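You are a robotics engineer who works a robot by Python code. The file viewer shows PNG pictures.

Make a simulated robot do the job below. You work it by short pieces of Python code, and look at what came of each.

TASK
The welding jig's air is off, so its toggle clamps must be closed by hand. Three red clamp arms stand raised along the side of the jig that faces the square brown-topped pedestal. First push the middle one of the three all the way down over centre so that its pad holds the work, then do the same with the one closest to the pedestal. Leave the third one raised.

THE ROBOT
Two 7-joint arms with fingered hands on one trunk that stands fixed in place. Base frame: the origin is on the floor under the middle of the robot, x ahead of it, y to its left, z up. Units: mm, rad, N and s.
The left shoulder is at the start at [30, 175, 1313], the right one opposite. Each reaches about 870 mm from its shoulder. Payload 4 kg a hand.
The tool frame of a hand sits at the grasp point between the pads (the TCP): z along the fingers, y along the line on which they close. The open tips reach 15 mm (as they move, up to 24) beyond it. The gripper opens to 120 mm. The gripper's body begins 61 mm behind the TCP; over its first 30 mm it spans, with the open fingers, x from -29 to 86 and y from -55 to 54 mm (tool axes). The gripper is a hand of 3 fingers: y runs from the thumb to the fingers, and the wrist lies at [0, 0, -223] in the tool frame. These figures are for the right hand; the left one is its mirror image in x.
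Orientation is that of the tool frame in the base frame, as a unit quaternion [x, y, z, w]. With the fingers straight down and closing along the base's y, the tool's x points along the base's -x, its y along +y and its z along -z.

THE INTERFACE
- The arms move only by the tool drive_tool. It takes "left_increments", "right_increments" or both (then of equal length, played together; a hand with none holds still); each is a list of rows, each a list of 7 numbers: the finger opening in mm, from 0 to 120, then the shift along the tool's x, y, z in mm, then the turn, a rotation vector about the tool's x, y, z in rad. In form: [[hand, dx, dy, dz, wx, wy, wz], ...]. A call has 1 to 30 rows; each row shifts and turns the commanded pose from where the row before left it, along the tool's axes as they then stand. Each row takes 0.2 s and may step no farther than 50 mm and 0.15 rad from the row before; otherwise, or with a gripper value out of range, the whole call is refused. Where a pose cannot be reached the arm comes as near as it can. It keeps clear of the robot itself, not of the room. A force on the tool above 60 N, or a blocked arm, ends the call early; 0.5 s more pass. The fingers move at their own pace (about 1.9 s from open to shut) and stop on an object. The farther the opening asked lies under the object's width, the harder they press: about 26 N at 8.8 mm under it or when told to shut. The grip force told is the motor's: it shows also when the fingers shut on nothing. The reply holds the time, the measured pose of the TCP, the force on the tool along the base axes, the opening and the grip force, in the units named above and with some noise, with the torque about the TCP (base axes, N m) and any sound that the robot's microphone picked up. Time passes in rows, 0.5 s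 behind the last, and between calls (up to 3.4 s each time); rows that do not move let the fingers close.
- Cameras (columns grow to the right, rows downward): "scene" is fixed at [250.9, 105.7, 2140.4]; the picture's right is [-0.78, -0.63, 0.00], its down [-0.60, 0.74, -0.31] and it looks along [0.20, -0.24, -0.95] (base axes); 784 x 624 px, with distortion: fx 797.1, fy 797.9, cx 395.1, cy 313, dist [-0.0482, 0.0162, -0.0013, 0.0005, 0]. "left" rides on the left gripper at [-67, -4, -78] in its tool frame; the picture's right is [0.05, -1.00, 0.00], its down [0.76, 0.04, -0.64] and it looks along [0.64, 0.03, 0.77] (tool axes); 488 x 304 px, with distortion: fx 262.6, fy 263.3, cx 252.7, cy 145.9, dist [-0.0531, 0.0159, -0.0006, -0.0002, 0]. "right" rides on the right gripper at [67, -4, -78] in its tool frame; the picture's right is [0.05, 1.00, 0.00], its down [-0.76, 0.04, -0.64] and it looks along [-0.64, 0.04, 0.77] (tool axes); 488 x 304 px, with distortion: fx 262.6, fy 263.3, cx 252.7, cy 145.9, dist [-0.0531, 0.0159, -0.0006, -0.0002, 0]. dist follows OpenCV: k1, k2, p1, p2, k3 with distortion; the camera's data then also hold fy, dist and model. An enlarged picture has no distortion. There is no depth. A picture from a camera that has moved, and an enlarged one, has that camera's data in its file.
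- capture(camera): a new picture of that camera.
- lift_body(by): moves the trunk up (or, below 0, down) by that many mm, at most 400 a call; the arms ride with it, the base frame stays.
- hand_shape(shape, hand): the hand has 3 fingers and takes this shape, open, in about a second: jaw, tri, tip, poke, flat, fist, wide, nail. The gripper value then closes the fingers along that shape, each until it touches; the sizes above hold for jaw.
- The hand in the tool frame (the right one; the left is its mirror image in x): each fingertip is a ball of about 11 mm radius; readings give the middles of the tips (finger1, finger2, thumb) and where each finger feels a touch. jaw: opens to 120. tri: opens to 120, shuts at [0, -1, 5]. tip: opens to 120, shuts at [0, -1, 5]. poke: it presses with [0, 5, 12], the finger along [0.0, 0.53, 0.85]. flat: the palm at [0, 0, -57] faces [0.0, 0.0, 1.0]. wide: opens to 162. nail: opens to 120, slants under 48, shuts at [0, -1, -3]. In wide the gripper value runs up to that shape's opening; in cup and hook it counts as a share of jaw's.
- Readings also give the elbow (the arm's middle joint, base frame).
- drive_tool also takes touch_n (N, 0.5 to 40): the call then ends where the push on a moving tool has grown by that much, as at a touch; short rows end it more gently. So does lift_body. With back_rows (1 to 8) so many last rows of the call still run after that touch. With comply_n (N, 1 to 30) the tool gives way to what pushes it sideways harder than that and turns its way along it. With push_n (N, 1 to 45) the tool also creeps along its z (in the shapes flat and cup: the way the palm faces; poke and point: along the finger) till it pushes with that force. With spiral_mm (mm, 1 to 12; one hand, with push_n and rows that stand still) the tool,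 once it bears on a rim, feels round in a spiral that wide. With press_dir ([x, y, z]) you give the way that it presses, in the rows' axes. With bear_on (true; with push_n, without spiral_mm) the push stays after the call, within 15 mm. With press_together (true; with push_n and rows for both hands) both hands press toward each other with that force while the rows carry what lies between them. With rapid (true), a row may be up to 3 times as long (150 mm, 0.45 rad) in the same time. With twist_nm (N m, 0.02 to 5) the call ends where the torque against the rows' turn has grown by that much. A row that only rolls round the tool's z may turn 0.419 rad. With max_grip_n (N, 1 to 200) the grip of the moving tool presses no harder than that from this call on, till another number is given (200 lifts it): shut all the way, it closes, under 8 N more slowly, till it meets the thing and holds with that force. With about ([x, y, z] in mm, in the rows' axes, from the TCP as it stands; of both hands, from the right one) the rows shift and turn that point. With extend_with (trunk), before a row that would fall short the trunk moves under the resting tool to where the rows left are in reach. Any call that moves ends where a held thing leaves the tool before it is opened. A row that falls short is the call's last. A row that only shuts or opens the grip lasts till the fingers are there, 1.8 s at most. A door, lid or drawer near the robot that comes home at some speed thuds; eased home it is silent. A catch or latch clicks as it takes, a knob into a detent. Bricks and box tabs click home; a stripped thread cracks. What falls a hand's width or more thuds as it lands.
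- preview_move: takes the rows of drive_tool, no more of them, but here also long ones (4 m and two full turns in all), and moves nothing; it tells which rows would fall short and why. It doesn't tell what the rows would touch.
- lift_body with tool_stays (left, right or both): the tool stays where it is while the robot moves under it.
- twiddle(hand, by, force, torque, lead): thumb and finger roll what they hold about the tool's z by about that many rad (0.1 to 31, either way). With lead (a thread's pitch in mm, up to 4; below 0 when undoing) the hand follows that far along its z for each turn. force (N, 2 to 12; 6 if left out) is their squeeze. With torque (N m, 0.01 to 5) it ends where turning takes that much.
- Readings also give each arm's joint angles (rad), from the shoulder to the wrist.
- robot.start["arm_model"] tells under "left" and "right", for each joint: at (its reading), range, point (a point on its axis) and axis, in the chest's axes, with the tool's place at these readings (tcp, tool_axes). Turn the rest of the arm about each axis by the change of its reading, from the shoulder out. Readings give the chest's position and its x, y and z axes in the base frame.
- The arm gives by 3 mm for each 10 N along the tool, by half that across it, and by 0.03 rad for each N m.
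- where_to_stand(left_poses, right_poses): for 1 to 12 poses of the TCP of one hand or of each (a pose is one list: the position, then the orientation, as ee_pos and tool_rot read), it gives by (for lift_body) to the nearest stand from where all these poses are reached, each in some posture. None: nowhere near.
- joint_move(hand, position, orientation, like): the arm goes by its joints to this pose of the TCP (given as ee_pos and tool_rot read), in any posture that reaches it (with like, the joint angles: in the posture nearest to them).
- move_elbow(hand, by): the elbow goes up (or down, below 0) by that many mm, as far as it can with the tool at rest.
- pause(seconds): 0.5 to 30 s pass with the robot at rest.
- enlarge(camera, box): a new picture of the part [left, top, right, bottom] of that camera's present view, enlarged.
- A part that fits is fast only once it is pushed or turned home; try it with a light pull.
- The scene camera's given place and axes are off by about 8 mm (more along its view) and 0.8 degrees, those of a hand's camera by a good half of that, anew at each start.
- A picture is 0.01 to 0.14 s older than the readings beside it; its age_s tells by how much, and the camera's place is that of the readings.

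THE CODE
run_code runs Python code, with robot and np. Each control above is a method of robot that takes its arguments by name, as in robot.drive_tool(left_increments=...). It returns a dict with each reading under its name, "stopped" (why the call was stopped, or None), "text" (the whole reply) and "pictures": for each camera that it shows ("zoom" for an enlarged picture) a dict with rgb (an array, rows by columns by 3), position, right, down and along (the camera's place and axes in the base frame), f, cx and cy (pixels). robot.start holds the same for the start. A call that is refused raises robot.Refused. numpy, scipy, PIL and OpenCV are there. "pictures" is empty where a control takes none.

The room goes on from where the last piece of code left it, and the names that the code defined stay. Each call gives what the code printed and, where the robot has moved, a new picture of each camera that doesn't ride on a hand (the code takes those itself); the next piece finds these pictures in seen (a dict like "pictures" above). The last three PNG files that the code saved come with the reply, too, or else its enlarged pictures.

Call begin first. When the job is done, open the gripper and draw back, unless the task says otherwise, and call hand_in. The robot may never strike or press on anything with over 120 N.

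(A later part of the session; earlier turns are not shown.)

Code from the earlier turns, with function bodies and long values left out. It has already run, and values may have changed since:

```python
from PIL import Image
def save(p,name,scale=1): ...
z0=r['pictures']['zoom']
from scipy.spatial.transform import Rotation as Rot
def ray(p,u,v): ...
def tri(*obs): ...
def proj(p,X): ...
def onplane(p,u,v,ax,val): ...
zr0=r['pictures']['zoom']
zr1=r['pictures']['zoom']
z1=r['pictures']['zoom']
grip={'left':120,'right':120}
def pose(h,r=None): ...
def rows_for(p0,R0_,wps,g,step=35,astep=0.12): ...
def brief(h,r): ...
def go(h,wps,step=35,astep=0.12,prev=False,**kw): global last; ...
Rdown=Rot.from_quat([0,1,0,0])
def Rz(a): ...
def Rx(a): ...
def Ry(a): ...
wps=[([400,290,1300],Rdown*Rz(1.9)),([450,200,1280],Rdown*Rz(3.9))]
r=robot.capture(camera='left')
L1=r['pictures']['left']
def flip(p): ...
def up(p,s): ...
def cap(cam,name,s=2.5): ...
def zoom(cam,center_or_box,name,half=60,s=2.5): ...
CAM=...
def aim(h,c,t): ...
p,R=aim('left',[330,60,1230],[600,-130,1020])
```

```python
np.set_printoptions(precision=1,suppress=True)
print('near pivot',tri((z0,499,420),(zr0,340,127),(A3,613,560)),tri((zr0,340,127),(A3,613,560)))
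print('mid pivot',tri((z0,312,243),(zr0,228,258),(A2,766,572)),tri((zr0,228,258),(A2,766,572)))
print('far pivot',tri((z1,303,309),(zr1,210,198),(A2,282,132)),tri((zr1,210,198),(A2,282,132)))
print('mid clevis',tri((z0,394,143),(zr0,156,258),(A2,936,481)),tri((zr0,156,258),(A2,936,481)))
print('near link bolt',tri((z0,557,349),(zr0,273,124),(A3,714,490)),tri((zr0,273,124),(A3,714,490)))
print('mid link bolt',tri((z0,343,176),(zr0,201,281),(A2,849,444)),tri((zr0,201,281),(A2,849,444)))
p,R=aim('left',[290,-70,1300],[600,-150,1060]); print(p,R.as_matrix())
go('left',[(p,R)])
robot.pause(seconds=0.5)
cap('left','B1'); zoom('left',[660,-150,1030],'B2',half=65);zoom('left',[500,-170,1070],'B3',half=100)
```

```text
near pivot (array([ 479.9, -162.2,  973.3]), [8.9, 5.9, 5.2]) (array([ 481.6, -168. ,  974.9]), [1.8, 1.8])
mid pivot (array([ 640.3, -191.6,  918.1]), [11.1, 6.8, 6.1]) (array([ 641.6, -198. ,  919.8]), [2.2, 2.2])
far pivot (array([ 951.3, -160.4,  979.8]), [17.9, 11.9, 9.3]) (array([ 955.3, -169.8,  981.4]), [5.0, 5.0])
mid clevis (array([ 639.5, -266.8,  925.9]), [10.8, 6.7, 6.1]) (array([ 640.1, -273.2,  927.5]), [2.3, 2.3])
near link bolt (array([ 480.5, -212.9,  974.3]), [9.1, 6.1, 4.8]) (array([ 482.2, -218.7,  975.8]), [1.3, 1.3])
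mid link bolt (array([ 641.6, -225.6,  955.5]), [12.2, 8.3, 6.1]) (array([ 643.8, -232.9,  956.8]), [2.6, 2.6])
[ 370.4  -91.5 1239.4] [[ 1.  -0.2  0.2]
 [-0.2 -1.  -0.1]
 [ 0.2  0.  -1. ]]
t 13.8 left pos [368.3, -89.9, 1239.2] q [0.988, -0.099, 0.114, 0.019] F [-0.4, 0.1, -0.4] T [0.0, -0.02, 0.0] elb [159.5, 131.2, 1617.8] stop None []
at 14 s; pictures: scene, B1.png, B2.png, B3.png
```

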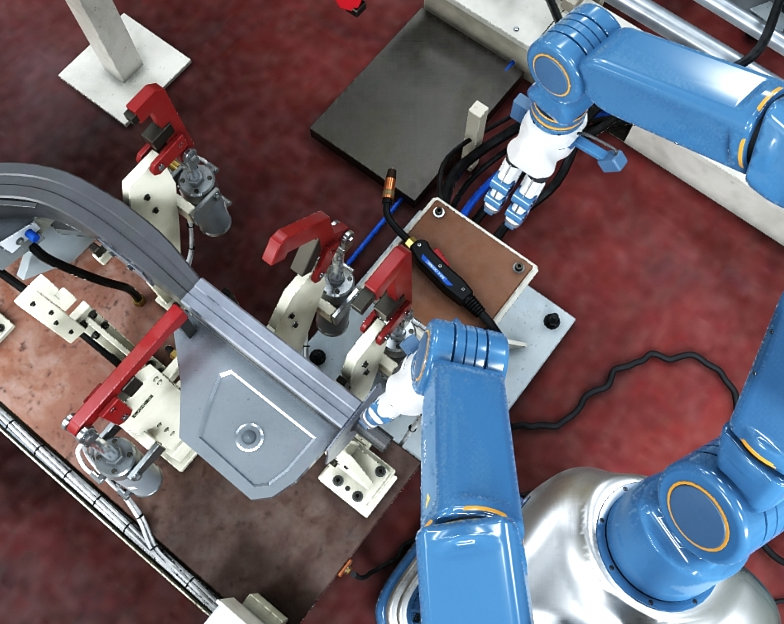

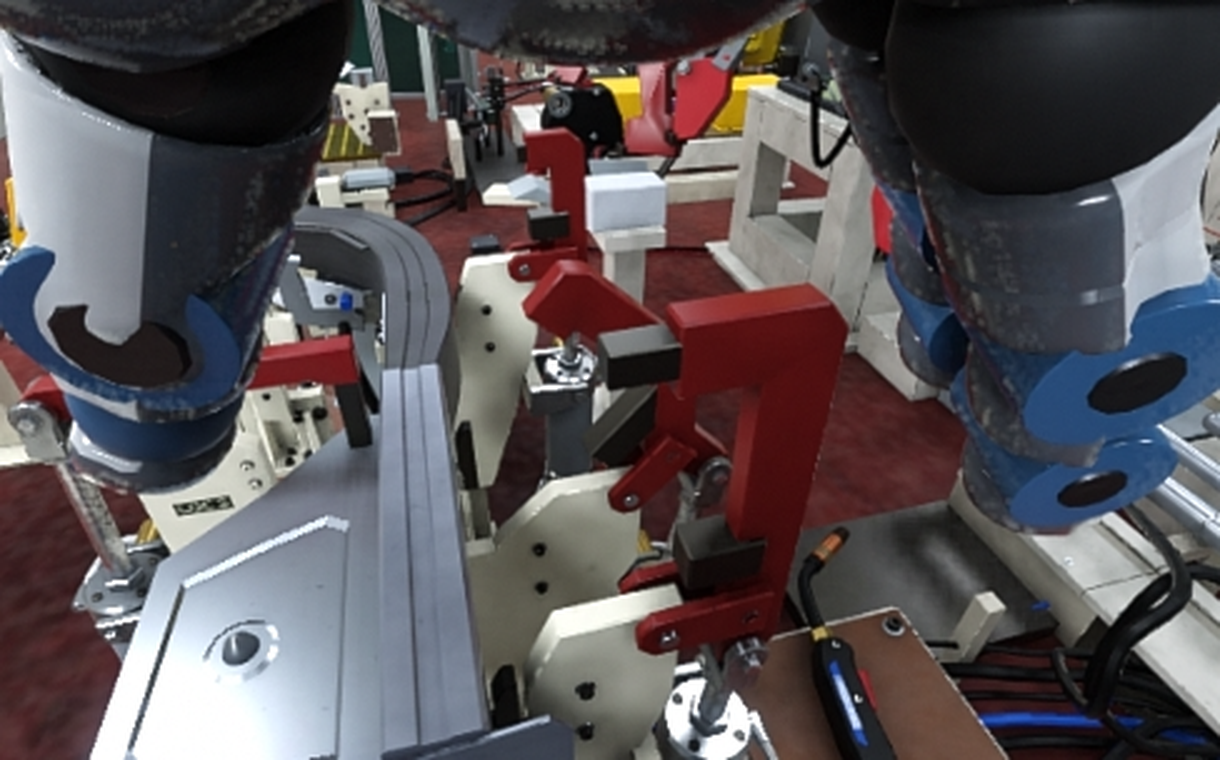

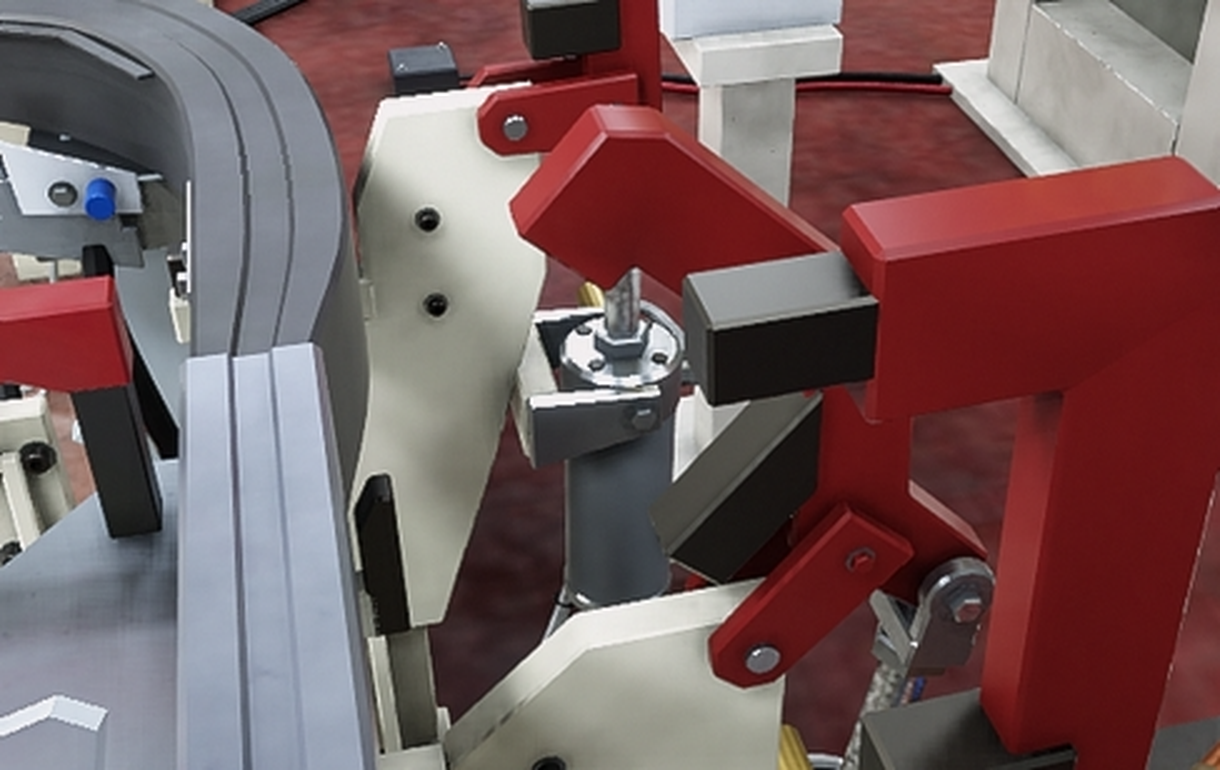

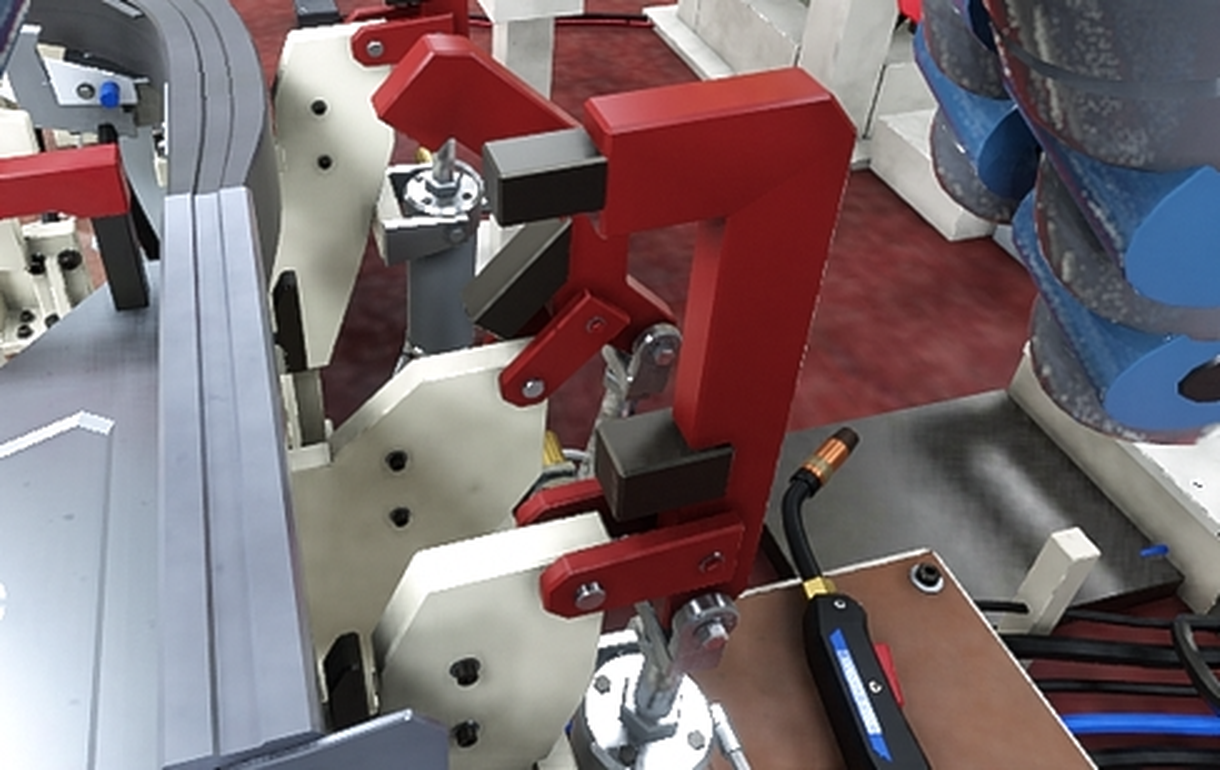

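```python
from scipy.optimize import least_squares
own={'S0':'s','z0':'s','z1':'s','R0':'r','zr0':'r','zr1':'r','L1':'l','A1':'l','A2':'l','A3':'l','B1':'l','B2':'l','B3':'l'}
flipped={'A1','A2','A3','B1','B2','B3'}
def corr(p,x,fl):
    q=dict(p); s=-1 if fl else 1
    M=np.array([s*np.array(p['right']),s*np.array(p['down']),p['along']]).T
    q['position']=np.array(p['position'])+M@x[:3]
    Rw=Rot.from_rotvec(M@x[3:6])
    for k in ['right','down','along']: q[k]=Rw.apply(p[k])
    return q
feats={
'np':[('z0',499,420),('zr0',340,127),('A3',613,560),('B3',590,597)],
'mp':[('z0',312,243),('zr0',228,258),('A2',766,572),('B2',763,659)],
'fp':[('z1',303,309),('zr1',210,198),('A2',282,132),('B2',515,127)],
'mc':[('z0',394,143),('zr0',156,258),('A2',936,481),('B2',966,608)],
'nl':[('z0',557,349),('zr0',273,124),('A3',714,490),('B3',712,563)],
'ml':[('z0',343,176),('zr0',201,281),('A2',849,444),('B2',861,560)],
'fl':[('z1',367,238),('zr1',182,197),('A2',384,104)],
'fc':[('z1',402,277),('zr1',171,168),('A2',410,203)],
'pb':[('z0',645,59),('R0',197,59.5),('B3',927,574)],
'nb1':[('z0',437,499),('zr0',364,117),('A3',464,713),('B3',467,672)],
'mb1':[('z0',226,360),('B3',397,461)],
'fb1':[('z1',260,402),('zr1',228,174),('A2',191,251),('B2',428,219)],
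'fb2':[('z1',287,442),('zr1',221,152),('B2',436,305)],
}
names=list(feats)
X0=np.array([tri(*[(globals()[n],u,v) for n,u,v in feats[k]])[0] for k in names])
def res(x,verbose=False):
    c={'s':x[:6],'l':x[6:12],'r':x[12:18]};X=x[18:].reshape(-1,3);out=[]
    cams={n:corr(globals()[n],c[own[n]],n in flipped) for n in own}
    for i,k in enumerate(names):
        for n,u,v in feats[k]:
            e=(proj(cams[n],X[i])[0]-[u,v])/cams[n]['f']/(0.0008 if own[n]=='s' else 0.002)
            out+=list(e)
            if verbose: print(k,n,e)
    out+=list(x[:3]/6)+list(x[3:6]/0.01)+list(x[6:9]/3)+list(x[9:12]/0.006)+list(x[12:15]/3)+list(x[15:18]/0.006)
    return np.array(out)
sol=least_squares(res,np.r_[np.zeros(18),X0.ravel()],x_scale=np.r_[[1,1,1,.002,.002,.002]*3,np.ones(X0.size)],loss='soft_l1')
x=sol.x; print(np.abs(res(x)).max(),np.sqrt(np.mean(res(x)**2)))
CC={'s':x[:6],'l':x[6:12],'r':x[12:18]}
for k in CC: print(k,CC[k][:3],np.degrees(CC[k][3:]))
P=dict(zip(names,x[18:].reshape(-1,3)))
for k in P: print(k,P[k])
C={n:corr(globals()[n],CC[own[n]],n in flipped) for n in own}
def T(*o): return tri(*[(C[n],u,v) for n,u,v in o])
print('mid elbow near', T(('z0',334,82),('A2',879,181)))
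print('mid top near', T(('z0',193,152),('A1',562,210),('B2',600,138)))
print('mid pad near', T(('z0',168,214),('A2',527,116),('B2',519,236)))
print('mid pad far', T(('z0',140,196),('A2',497,95),('B2',510,206)))
print('near tip near', T(('z0',467,296),('A1',811,178),('B3',608,136)))
print('near tip far', T(('z0',434,270),('A1',779,168),('B3',586,101)))
print('near back far', T(('z0',535,157),('B3',800,68)))
print('near back near', T(('z0',568,178),('B3',831,97)))
```

```text
2.4365565844454986 0.583644279934282
s [-0.6 -7.3  2.1] [0.4 0.3 1.2]
l [-0.5 -0.9 -1.7] [-0.5  0.1 -0.3]
r [1.2 0.  0.1] [ 0.1 -0.  -0.1]
np [ 481.  -168.5  977. ]
mp [ 640.9 -198.6  922.5]
fp [ 951.6 -168.6  983.4]
mc [ 639.7 -273.3  930.7]
nl [ 481.7 -218.8  978.8]
ml [ 642.3 -232.4  959.7]
fl [ 950.8 -218.1  987.2]
fc [ 952.9 -228.1  931.5]
pb [ 624.6 -517.3  663.1]
nb1 [ 491.  -123.5  926.8]
mb1 [ 650.9 -123.9  872.2]
fb1 [ 961.2 -123.9  933. ]
fb2 [ 962.1 -124.8  882.2]
mid elbow near (array([ 651.3, -245.5, 1047. ]), [0.5, 0.5])
mid top near (array([ 654.8, -149.6, 1120.6]), [2.0, 1.0, 2.6])
mid pad near (array([ 654.7, -124.3, 1092.4]), [1.3, 1.2, 0.5])
mid pad far (array([ 671.3, -124.2, 1093. ]), [0.1, 0.5, 0.4])
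near tip near (array([ 492. , -160.4, 1171.4]), [1.0, 1.2, 0.2])
near tip far (array([ 510.6, -161.4, 1171.8]), [0.1, 0.1, 0.2])
near back far (array([ 509.3, -229.7, 1174.4]), [3.4, 3.4])
near back near (array([ 491.5, -230.1, 1174.1]), [4.2, 4.2])
at 14 s; pictures: none, as the robot has not moved
```

```python
def OP(n,u,v,xv): return onplane(C[n],u,v,0,xv)
def show(nm,pts,piv):
    print(nm)
    for l,X in pts:
        d=X[1:]-piv[1:]; print('  ',l,X,'rel',d,'r %.1f ang %.1f'%(np.hypot(*d),np.degrees(np.arctan2(d[1],d[0]))))
show('mid',[('link',P['ml']),('elbow',OP('A2',879,181,651)),('crook',OP('A2',873,375,651)),('topback B',OP('B2',668,137,651)),('topfront B',OP('B2',601,138,651)),('padfront',OP('B2',519,236,651)),('padfrontA',OP('A2',527,116,651)),('padback',OP('A2',612,172,651)),('notch',OP('A2',636,146,651)),('topback A',OP('A1',587,212,651)),('topfront A',OP('A1',562,210,651)),('stop1',OP('A2',672,474,647)),('stop2',OP('A2',716,499,647))],P['mp'])
show('near',[('link',P['nl']),('backtop',OP('B3',855,135,490)),('top',OP('B3',831,97,490)),('tip',OP('B3',608,136,490)),('tiplow',OP('B3',605,237,490)),('pad top',OP('B3',498,178,492)),('pad low',OP('B3',499,224,492)),('back low',OP('B3',770,500,490)),('stop1',OP('B3',618,478,486)),('stop2',OP('B3',617,520,486))],P['np'])
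print('work far end', T(('A2',198,341),('B2',314,344)),T(('A2',58,380),('B2',187,358)))
print('work near end', T(('A1',668,681),('B1',484,733)),T(('A1',573,748),('B1',384,750)))
print('plate near corner', T(('A1',728,645),('B1',547,716)))
print('bracket mid', T(('A2',744,494),('B2',762,579)), T(('A2',564,570),('B2',580,613)))
```

```text
mid
   link [ 642.3 -232.4  959.7] rel [-33.8  37.2] r 50.2 ang 132.2
   elbow [ 651.  -244.6 1047.4] rel [-46.  124.8] r 133.0 ang 110.2
   crook [ 651.  -249.5  976.5] rel [-50.9  53.9] r 74.1 ang 133.3
   topback B [ 651.  -165.6 1119. ] rel [ 33.1 196.5] r 199.3 ang 80.5
   topfront B [ 651.  -147.  1120.9] rel [ 51.6 198.3] r 204.9 ang 75.4
   padfront [ 651.  -123.5 1094. ] rel [ 75.1 171.5] r 187.2 ang 66.3
   padfrontA [ 651.  -120.9 1094.6] rel [ 77.7 172.1] r 188.8 ang 65.7
   padback [ 651.  -146.3 1073.5] rel [ 52.3 151. ] r 159.8 ang 70.9
   notch [ 651.  -154.1 1079.2] rel [ 44.6 156.6] r 162.8 ang 74.1
   topback A [ 651.  -165.2 1118.7] rel [ 33.5 196.2] r 199.0 ang 80.3
   topfront A [ 651.  -147.2 1122.8] rel [ 51.4 200.3] r 206.8 ang 75.6
   stop1 [ 647.  -164.2  971.5] rel [34.5 48.9] r 59.8 ang 54.8
   stop2 [ 647.  -181.5  955.2] rel [17.1 32.7] r 36.9 ang 62.4
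near
   link [ 481.7 -218.8  978.8] rel [-50.3   1.7] r 50.3 ang 178.1
   backtop [ 490.  -234.8 1162.3] rel [-66.2 185.3] r 196.8 ang 109.7
   top [ 490.  -223.7 1175.8] rel [-55.2 198.8] r 206.3 ang 105.5
   tip [ 490.  -159.7 1172.5] rel [  8.8 195.5] r 195.7 ang 87.4
   tiplow [ 490.  -162.  1139.4] rel [  6.5 162.4] r 162.5 ang 87.7
   pad top [ 492.  -130.8 1162.7] rel [ 37.7 185.6] r 189.4 ang 78.5
   pad low [ 492.  -131.5 1147.7] rel [ 37.  170.7] r 174.7 ang 77.8
   back low [ 490.  -242.7  999.8] rel [-74.2  22.7] r 77.6 ang 163.0
   stop1 [ 486.  -175.1 1037.2] rel [-6.6 60.1] r 60.5 ang 96.3
   stop2 [ 486.  -177.2 1013.7] rel [-8.7 36.6] r 37.6 ang 103.4
work far end (array([765.5, -62.8, 995. ]), [0.9, 0.9]) (array([764.2, -18.4, 996.4]), [0.5, 0.5])
work near end (array([446.9, -62.5, 991.9]), [0.1, 0.1]) (array([449.4, -15.9, 988.7]), [1.7, 1.7])
plate near corner (array([443.9, -92.5, 997. ]), [1.1, 1.1])
bracket mid (array([ 660.8, -204. ,  940.5]), [0.0, 0.0]) (array([ 674.6, -141.2,  926.5]), [0.6, 0.6])
at 14 s; pictures: none, as the robot has not moved
```

```python
p,R=aim('left',[300,40,1300],[450,-377,1270]); print(p,R.as_matrix())
go('left',[(p,R)],prev=True)
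go('left',[(p,R)])
r=robot.hand_shape(shape='fist',hand='right'); last=r; print(r['text'])
zoom('left',[408,-377,1320],'H1',half=60)
zoom('scene',[408,-377,1330],'H2',half=70)
```

```text
[ 334.1  -56.9 1294.5] [[ 0.3 -0.9  0.2]
 [-0.6 -0.4 -0.7]
 [ 0.7  0.  -0.7]]
10 every row is in reach
left fingertips at the last pose, as now bent (base frame): [[265.0, -77.0, 1283.0], [274.0, -96.0, 1304.0], [402.0, -32.0, 1290.0]]
t 17.6 left pos [333.3, -56.5, 1294.8] q [0.765, -0.509, 0.318, 0.233] F [0.3, -0.7, -0.1] T [-0.01, -0.01, -0.01] elb [114.5, 298.7, 1610.1] stop None []
time: 19.2
left_ee_pos: [333.3, -56.7, 1294.7]
left_tool_rot: [0.765, -0.509, 0.318, 0.233]
left_force: [-0.2, 1.0, -0.2]
left_wrist_torque: [-0.03, 0.02, 0.02]
left_grip_width: 119.8
left_gripper_force: 0.1
left_shape: jaw
left_fingertips: [[-15.0, 71.5, 5.0], [14.8, 71.2, 5.0], [0.3, -72.2, 2.6]]
left_joint angles: [0.55, 0.188, 1.07, 2.421, 0.386, 0.218, -2.679]
left_elbow: [114.5, 298.7, 1610.1]
right_ee_pos: [407.6, -378.5, 1279.9]
right_tool_rot: [0.0, 1.0, 0.0, 0.0]
right_force: [0.5, 0.2, -0.5]
right_wrist_torque: [0.03, -0.01, 0.0]
right_grip_width: 0.0
right_gripper_force: 0.1
right_shape: fist
right_fingertips: [[15.0, -12.4, -61.1], [-15.1, -12.2, -63.2], [-0.5, -16.1, 5.7]]
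right_joint angles: [0.412, 0.188, 0.108, 1.737, -0.391, 1.138, -1.728]
right_elbow: [122.2, -320.3, 1604.4]
trunk travel left (down, up): [-375.0, 165.0]
chest position: [1.5, -1.3, 1312.7]
chest axes: [[1.0, -0.0001, -0.0003], [0.0001, 1.0, 0.0], [0.0003, 0.0, 1.0]]
at 19 s; pictures: scene, H1.png, H2.png
```

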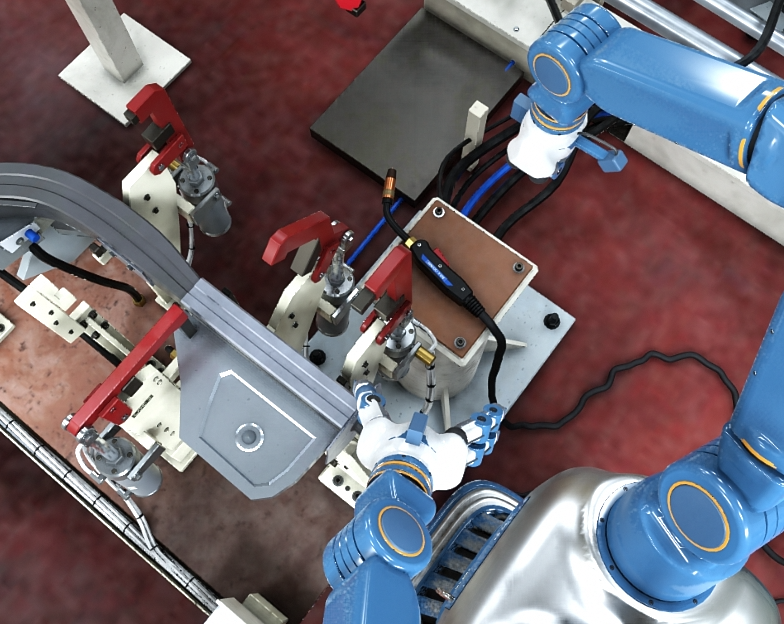

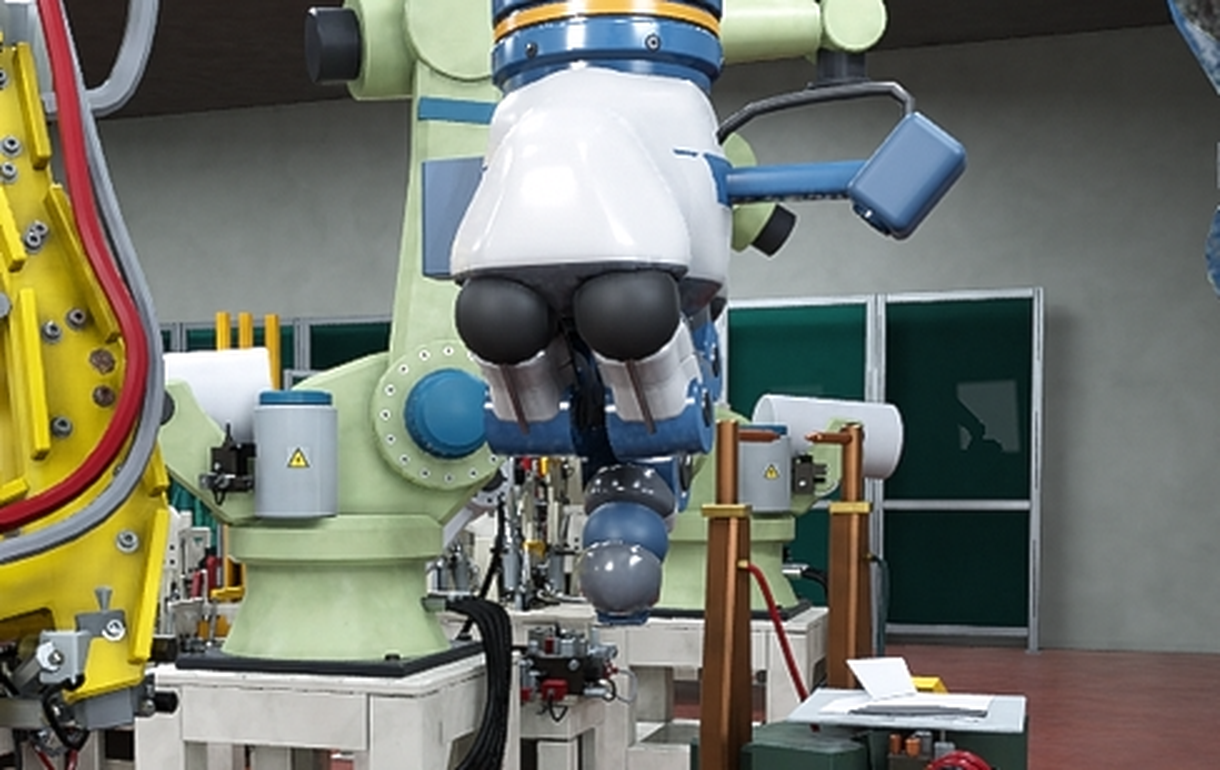

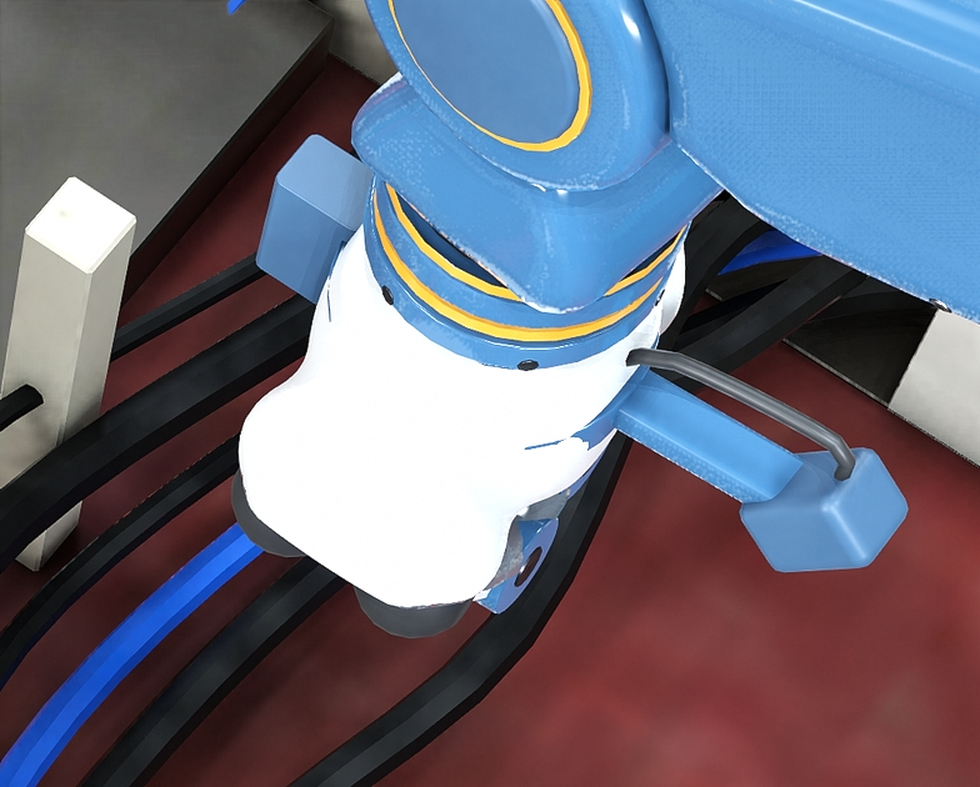

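```python
r=robot.hand_shape(shape='jaw',hand='right')
grip['right']=0
r=robot.drive_tool(right_increments=[[0,0,0,0,0,0,0]]*3); last=r
print(r['right_fingertips'],r['right_grip_width'],r['right_gripper_force'])
p,R=aim('left',[300,120,1230],[620,-110,1050])
go('left',[(p,R)])
MID=dict(piv=np.array([662.5,-198.6,922.5]),s=140,h=123.6,tilt=18)
NEAR=dict(piv=np.array([501.5,-168.5,977.0]),s=165,h=74,tilt=10)
F1=np.array([15,9,8.])
def cpose(c,al,be,off=0,ds=0):
    ball=c['piv']+Rx(np.radians(al)).apply([0,c['s']+ds,c['h']+11+off])
    R=Rx(np.radians(be))*Ry(-np.radians(c['tilt']))*Rdown*Rz(np.pi/2)
    return ball-R.apply(F1),R
p0,R0m=cpose(MID,42,34,30); print(p0,R0m.as_matrix())
wp=[([560,-370,1280],R0m),([645,-300,1220],R0m),(p0,R0m)]
go('right',wp,prev=True)
pp,RR=pose('right')
rows=rows_for(pp,RR,wp+[cpose(MID,a,a*34/42) for a in [42,30,20,10,0,-5]],0,step=500,astep=3)
print(robot.preview_move(right_increments=rows)['text'])
```

```text
[[18.6, 1.9, 4.3], [-17.9, 0.8, 4.0], [0.1, -3.3, 0.3]] 0.1 26.0
t 27.6 left pos [379.5, 64.7, 1188.7] q [0.935, -0.277, 0.209, 0.073] F [-0.2, 0.6, -0.5] T [-0.03, 0.01, 0.02] elb [133.2, 230.0, 1625.6] stop None []
[ 651.5 -219.8 1134.1] [[-0.   1.   0.3]
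 [ 0.8 -0.2  0.5]
 [ 0.6  0.3 -0.8]]
23 every row is in reach
right fingertips at the last pose, as now bent (base frame): [[660.0, -203.0, 1140.0], [660.0, -229.0, 1122.0], [647.0, -216.0, 1130.0]]
every row is in reach
right fingertips at the last pose, as now bent (base frame): [[660.0, -45.0, 1045.0], [660.0, -77.0, 1048.0], [646.0, -61.0, 1045.0]]
at 28 s; pictures: scene
```

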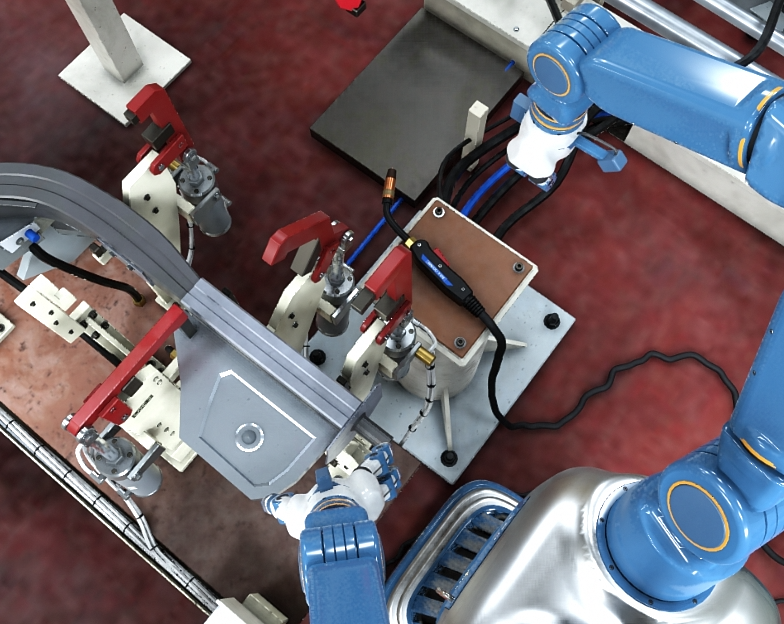

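```python
F1=np.array([18.6,1.5,4.3]); MID['s']=142
p0,R0m=cpose(MID,42,36,30)
wp=[([560,-370,1280],R0m),([650,-300,1220],R0m),(p0,R0m)]
go('right',wp,step=30)
last=robot.pause(seconds=0.5); brief('right',last); print(p0,last['right_fingertips'])
cap('left','D1'); cap('right','D2'); zoom('left',[660,-170,1100],'D3',half=55)
```

```text
t 35.2 right pos [661.7, -216.9, 1132.3] q [0.698, 0.631, 0.32, -0.111] F [-0.2, 0.2, -0.1] T [0.01, -0.02, 0.01] elb [314.0, -309.4, 1431.3] stop None []
t 35.8 right pos [662.2, -216.7, 1131.8] q [0.699, 0.63, 0.321, -0.11] F [0.0, 0.1, -0.6] T [0.03, 0.02, 0.0] elb [312.4, -308.1, 1432.7] stop None []
[ 659.7 -220.4 1131.8] [[16.1, 6.8, 6.0], [-16.0, 5.8, 5.9], [-0.3, -7.1, 3.5]]
at 38 s; pictures: scene, D1.png, D2.png, D3.png
```

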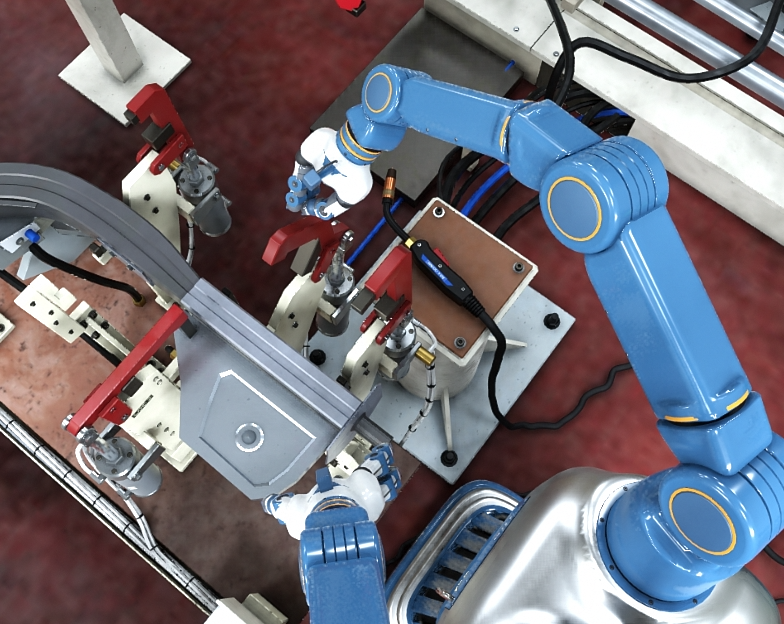

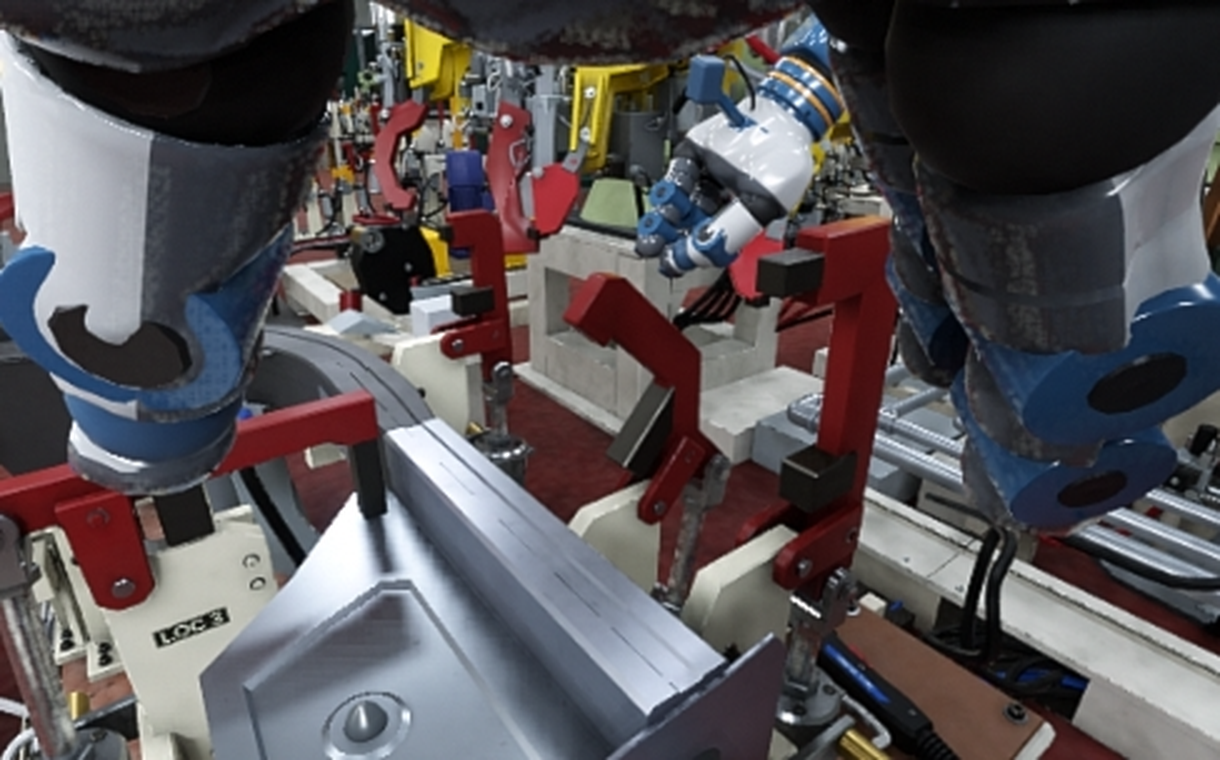

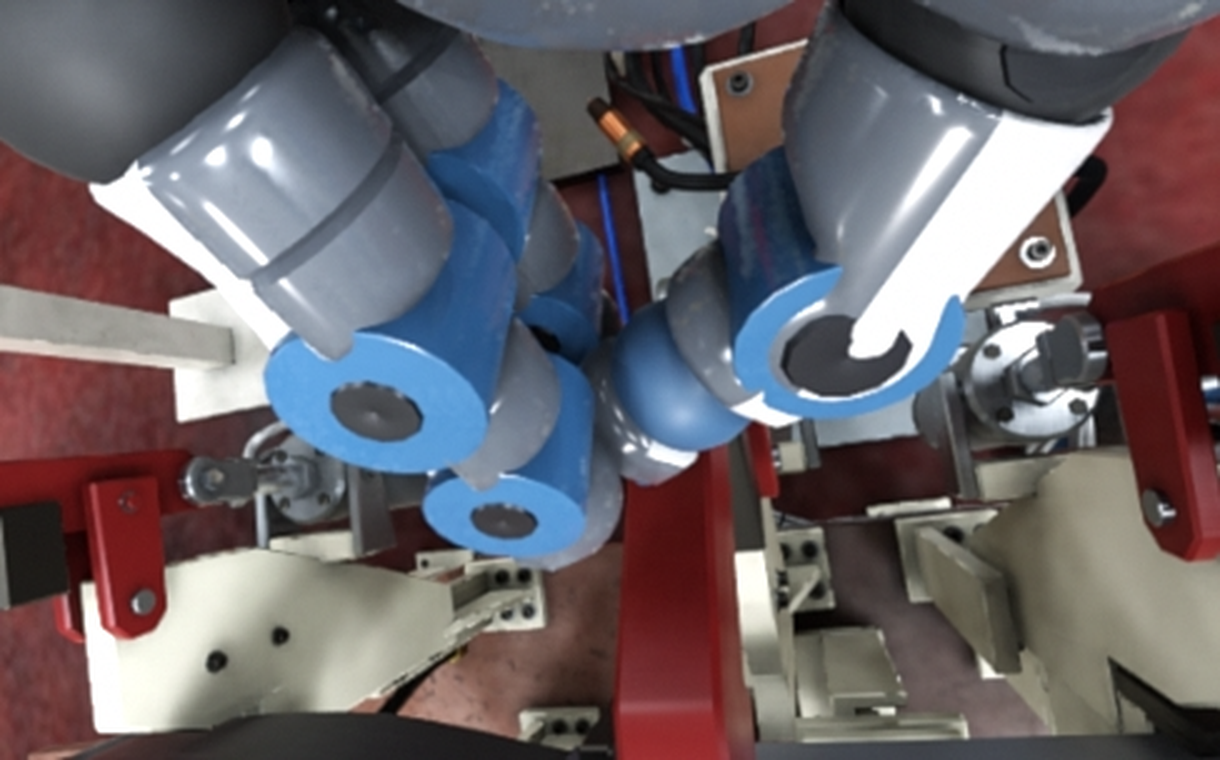

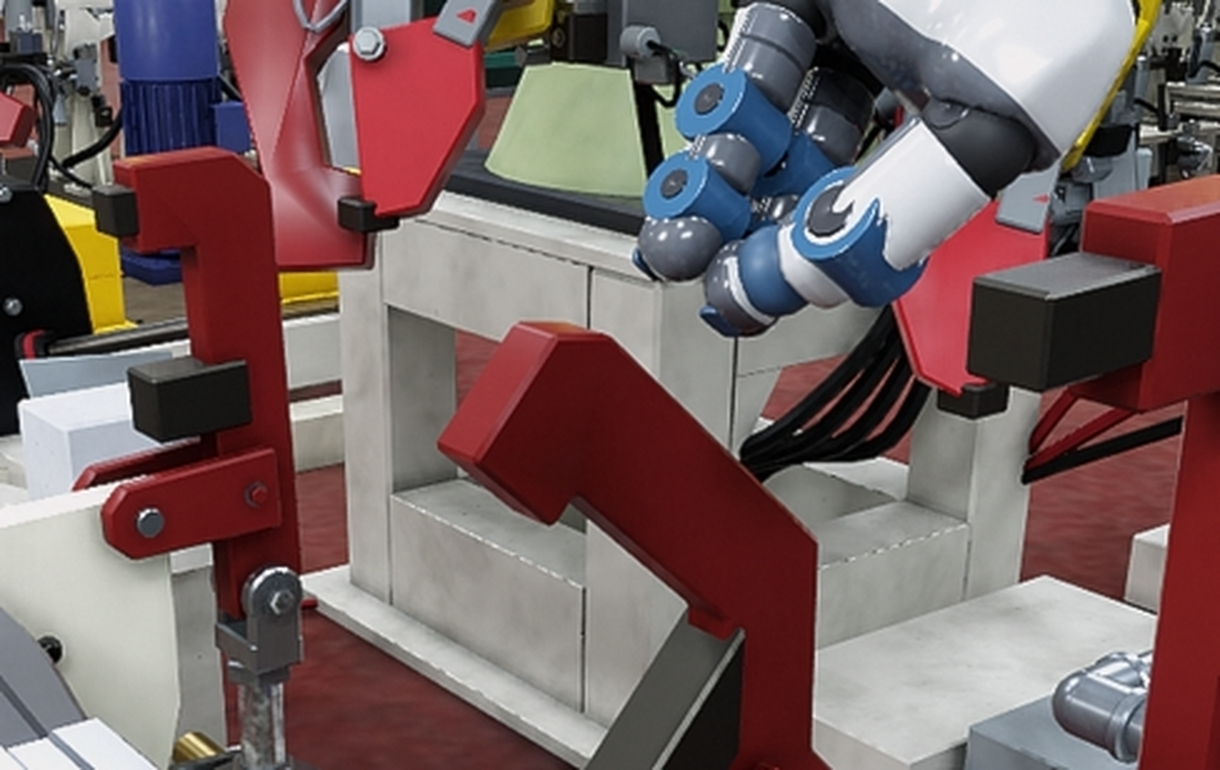

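```python
def tips(h='right',r=None):
    r=r or last; p,R=pose(h,r); return p+R.apply(np.array(r[h+'_fingertips']))
def inarm(c,al,X): return Rx(-np.radians(al)).apply(np.array(X)-c['piv'])
D2c=corr(D2,CC['r'],True)
n=Rx(np.radians(42)).apply([0,0,1]); q=MID['piv']+n*123.6
for u,v in [(617,705),(722,705),(737,705),(626,500),(712,500),(728,500)]:
    o,d=ray(D2c,u,v); X=o+d*((q-o)@n)/(d@n); print(u,v,X,inarm(MID,42,X))
print(tips(),inarm(MID,42,tips()))
D3c=corr(D3,CC['l'],True); print(proj(D3c,tips()))
print(proj(D2c,tips()))
```

```text
617 705 [ 669.2 -163.8 1120.1] [  6.7 158.1 123.6]
722 705 [ 651.4 -163.4 1120.5] [-11.1 158.7 123.6]
737 705 [ 648.9 -163.3 1120.6] [-13.6 158.8 123.6]
626 500 [ 669.6 -196.  1091.1] [  7.1 114.8 123.6]
712 500 [ 651.1 -194.1 1092.9] [-11.4 117.4 123.6]
728 500 [ 647.9 -193.7 1093.2] [-14.6 117.9 123.6]
[[ 670.5 -201.6 1138.3]
 [ 669.5 -227.4 1119.3]
 [ 656.5 -213.7 1127.2]] [[  8.  142.2 162.4]
 [  7.  110.3 165.5]
 [ -6.  125.7 162.2]]
[[675.1 232.2]
 [744.7 290.9]
 [741.7 277. ]]
[[544.7 495.6]
 [567.2 340.7]
 [639.6 403.5]]
at 38 s; pictures: none, as the robot has not moved
```

```python
F1=np.array([16.1,6.8,6.0]); MID['piv'][0]=666.5
go('right',[cpose(MID,42,38,12)],step=10)
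print(inarm(MID,42,tips()))
r=go('right',[cpose(MID,42,38,-6)],step=3,touch_n=3)
print(r['text']); print(inarm(MID,42,tips()))
zoom('left',[660,-150,1060],'D4',half=60)
```

```text
t 40.4 right pos [656.6, -208.2, 1118.4] q [0.695, 0.625, 0.333, -0.124] F [0.5, 0.1, -0.6] T [0.03, -0.01, 0.02] elb [313.0, -317.3, 1425.2] stop None []
[[ -1.6 139.8 147.3]
 [ -2.5 107.8 149.3]
 [-15.6 123.3 146.5]]
t 42.2 right pos [658.6, -199.3, 1112.8] q [0.695, 0.625, 0.333, -0.124] F [-0.1, 0.1, -0.5] T [0.01, -0.03, -0.03] elb [316.1, -312.4, 1423.3] stop stopped in row 6 (right hand): the force on the tool changed by as much as was asked; the commanded pose now lies on the row's line, as far along as the tool got []
time: 42.2
left_ee_pos: [379.8, 64.8, 1188.6]
left_tool_rot: [0.935, -0.277, 0.209, 0.073]
left_force: [0.3, -0.8, -0.7]
left_wrist_torque: [-0.01, 0.04, 0.01]
left_grip_width: 119.8
left_gripper_force: 0.2
left_shape: jaw
left_fingertips: [[-15.0, 71.5, 5.0], [14.8, 71.2, 5.0], [0.3, -72.2, 2.6]]
left_joint angles: [-0.581, 0.253, -0.332, 2.45, -0.593, 0.148, -1.367]
left_elbow: [133.2, 230.0, 1625.6]
right_ee_pos: [658.6, -199.3, 1112.8]
right_tool_rot: [0.695, 0.625, 0.333, -0.124]
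right_force: [-0.1, 0.1, -0.5]
right_wrist_torque: [0.01, -0.03, -0.03]
right_grip_width: 0.1
right_gripper_force: 27.0
right_shape: jaw
right_fingertips: [[15.5, 4.4, 4.9], [-15.7, 4.3, 5.3], [-0.1, -6.0, 2.0]]
right_joint angles: [0.314, 0.997, 0.077, 1.119, 0.426, 0.841, -0.49]
right_elbow: [316.1, -312.4, 1423.3]
right joints allow a turn about the tool's z of: [3.84, -3.142]
trunk travel left (down, up): [-374.0, 166.0]
chest position: [1.5, -1.4, 1312.7]
chest axes: [[1.0, 0.0, -0.0003], [0.0, 1.0, 0.0001], [0.0003, -0.0001, 1.0]]
stopped in row 6 (right hand): the force on the tool changed by as much as was asked; the commanded pose now lies on the row's line, as far along as the tool got
time: 42.2
left_ee_pos: [379.8, 64.8, 1188.6]
left_tool_rot: [0.935, -0.277, 0.209, 0.073]
left_force: [0.3, -0.8, -0.7]
left_wrist_torque: [-0.01, 0.04, 0.01]
left_grip_width: 119.8
left_gripper_force: 0.2
left_shape: jaw
left_fingertips: [[-15.0, 71.5, 5.0], [14.8, 71.2, 5.0], [0.3, -72.2, 2.6]]
left_joint angles: [-0.581, 0.253, -0.332, 2.45, -0.593, 0.148, -1.367]
left_elbow: [133.2, 230.0, 1625.6]
right_ee_pos: [658.6, -199.3, 1112.8]
right_tool_rot: [0.695, 0.625, 0.333, -0.124]
right_force: [-0.1, 0.1, -0.5]
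right_wrist_torque: [0.01, -0.03, -0.03]
right_grip_width: 0.1
right_gripper_force: 27.0
right_shape: jaw
right_fingertips: [[15.5, 4.4, 4.9], [-15.7, 4.3, 5.3], [-0.1, -6.0, 2.0]]
right_joint angles: [0.314, 0.997, 0.077, 1.119, 0.426, 0.841, -0.49]
right_elbow: [316.1, -312.4, 1423.3]
right joints allow a turn about the tool's z of: [3.84, -3.142]
trunk travel left (down, up): [-374.0, 166.0]
chest position: [1.5, -1.4, 1312.7]
chest axes: [[1.0, 0.0, -0.0003], [0.0, 1.0, 0.0001], [0.0003, -0.0001, 1.0]]
stopped in row 6 (right hand): the force on the tool changed by as much as was asked; the commanded pose now lies on the row's line, as far along as the tool got
[[ -2.3 142.1 137.6]
 [ -2.1 110.9 139.2]
 [-13.  126.4 138.2]]
at 42 s; pictures: scene, D4.png
```

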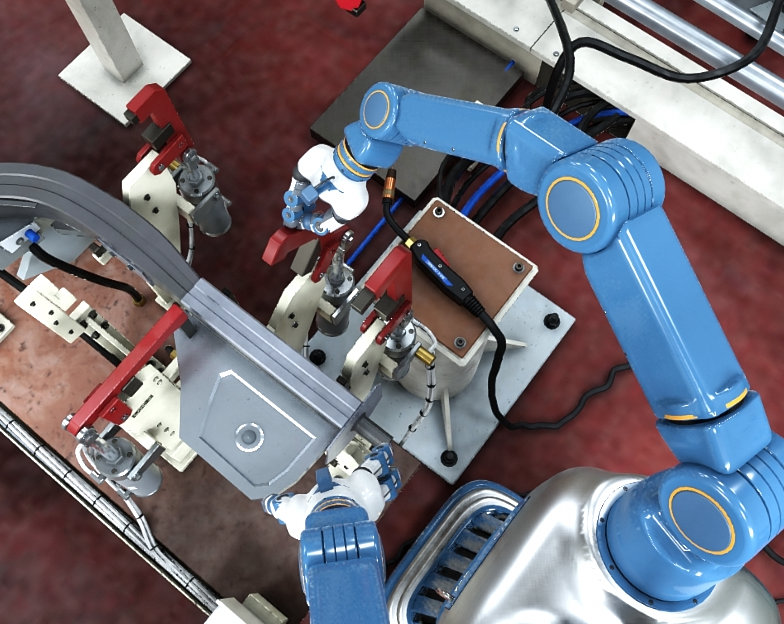

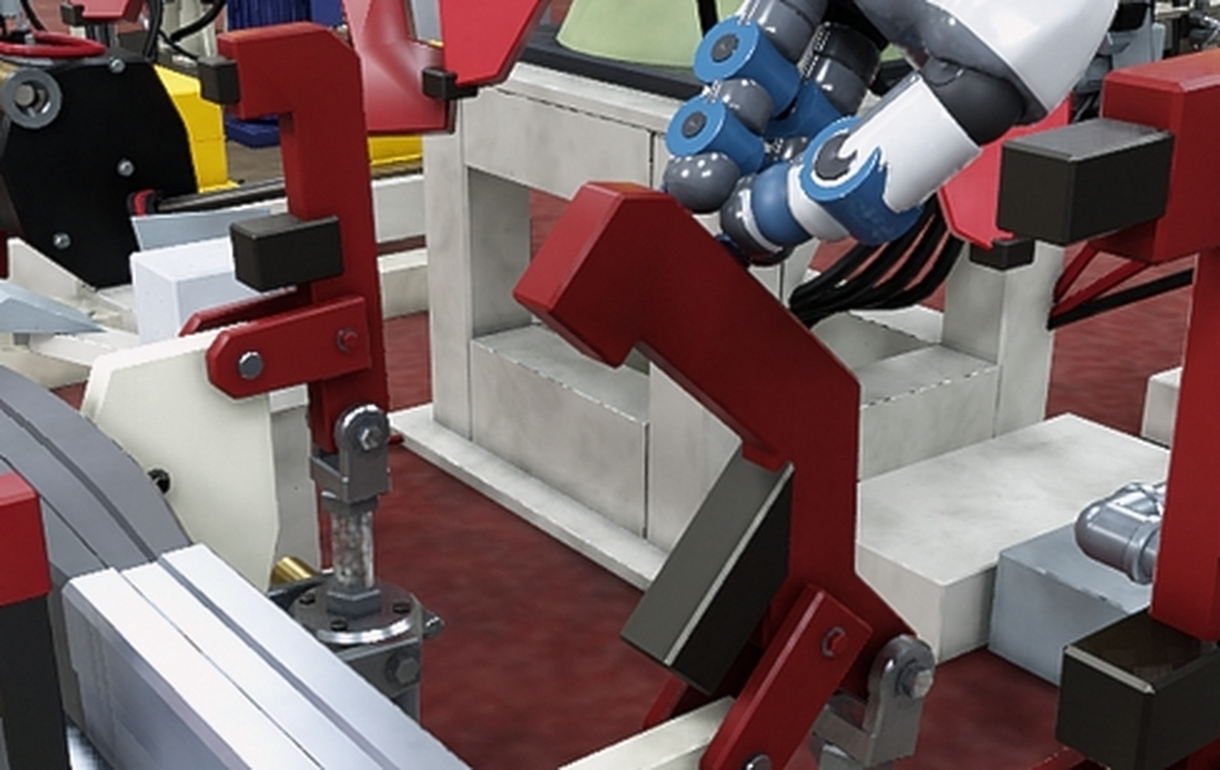

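```python
F1=np.array([15.6,4.4,5.0]); MID['h']=125.5; MID['piv'][0]=665
def arc(c,a0,a1,bf,da=1.5,**kw):
    n=int(np.ceil(abs(a1-a0)/da))
    wps=[cpose(c,a,bf(a)) for a in np.linspace(a0,a1,n+1)[1:]]
    r=go('right',wps,step=50,**kw)
    print('tips',r['right_fingertips'],'\n',inarm(c,a1,tips()))
    for l in r['text'].split('\n'):
        if any(w in l for w in ['sound','touch','heard','click','mean']): print('>>',l)
    return r
bm=lambda a:a-4
r=arc(MID,42,36,bm,touch_n=30)
if not r['stopped']: r=arc(MID,36,30,bm,touch_n=30)
zoom('left',[660,-130,1040],'D5',half=60)
```

```text
t 43.5 right pos [659.1, -188.9, 1115.9] q [0.706, 0.635, 0.303, -0.084] F [-1.3, -13.7, 9.2] T [0.24, -0.08, -0.03] elb [314.1, -288.7, 1443.0] stop None [('right_touch', [[18.8, -0.4, 10.3], None, None])]
tips [[16.6, -1.4, 2.0], [-18.9, 1.0, 3.3], [0.5, -2.6, -0.1]] 
 [[ -6.4 137.9 147.4]
 [ -4.1 102.5 149.2]
 [ -8.4 122.  150. ]]
>> right_touch: [[18.8, -0.4, 10.3], -, -]
t 45.2 right pos [658.5, -157.8, 1109.9] q [0.703, 0.657, 0.267, -0.051] F [-1.1, -10.6, 11.1] T [0.24, -0.03, -0.04] elb [320.2, -259.3, 1455.7] stop None [('right_touch', [[21.4, 1.6, 11.6], None, None])]
tips [[17.4, -0.6, 3.0], [-17.8, 2.5, 4.2], [-0.2, -3.5, 0.9]] 
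 [[ -6.3 146.2 137.7]
 [ -2.7 111.1 139.8]
 [ -9.6 128.7 140. ]]
>> right_touch: [[21.4, 1.6, 11.6], -, -]
at 45 s; pictures: scene, D5.png
```

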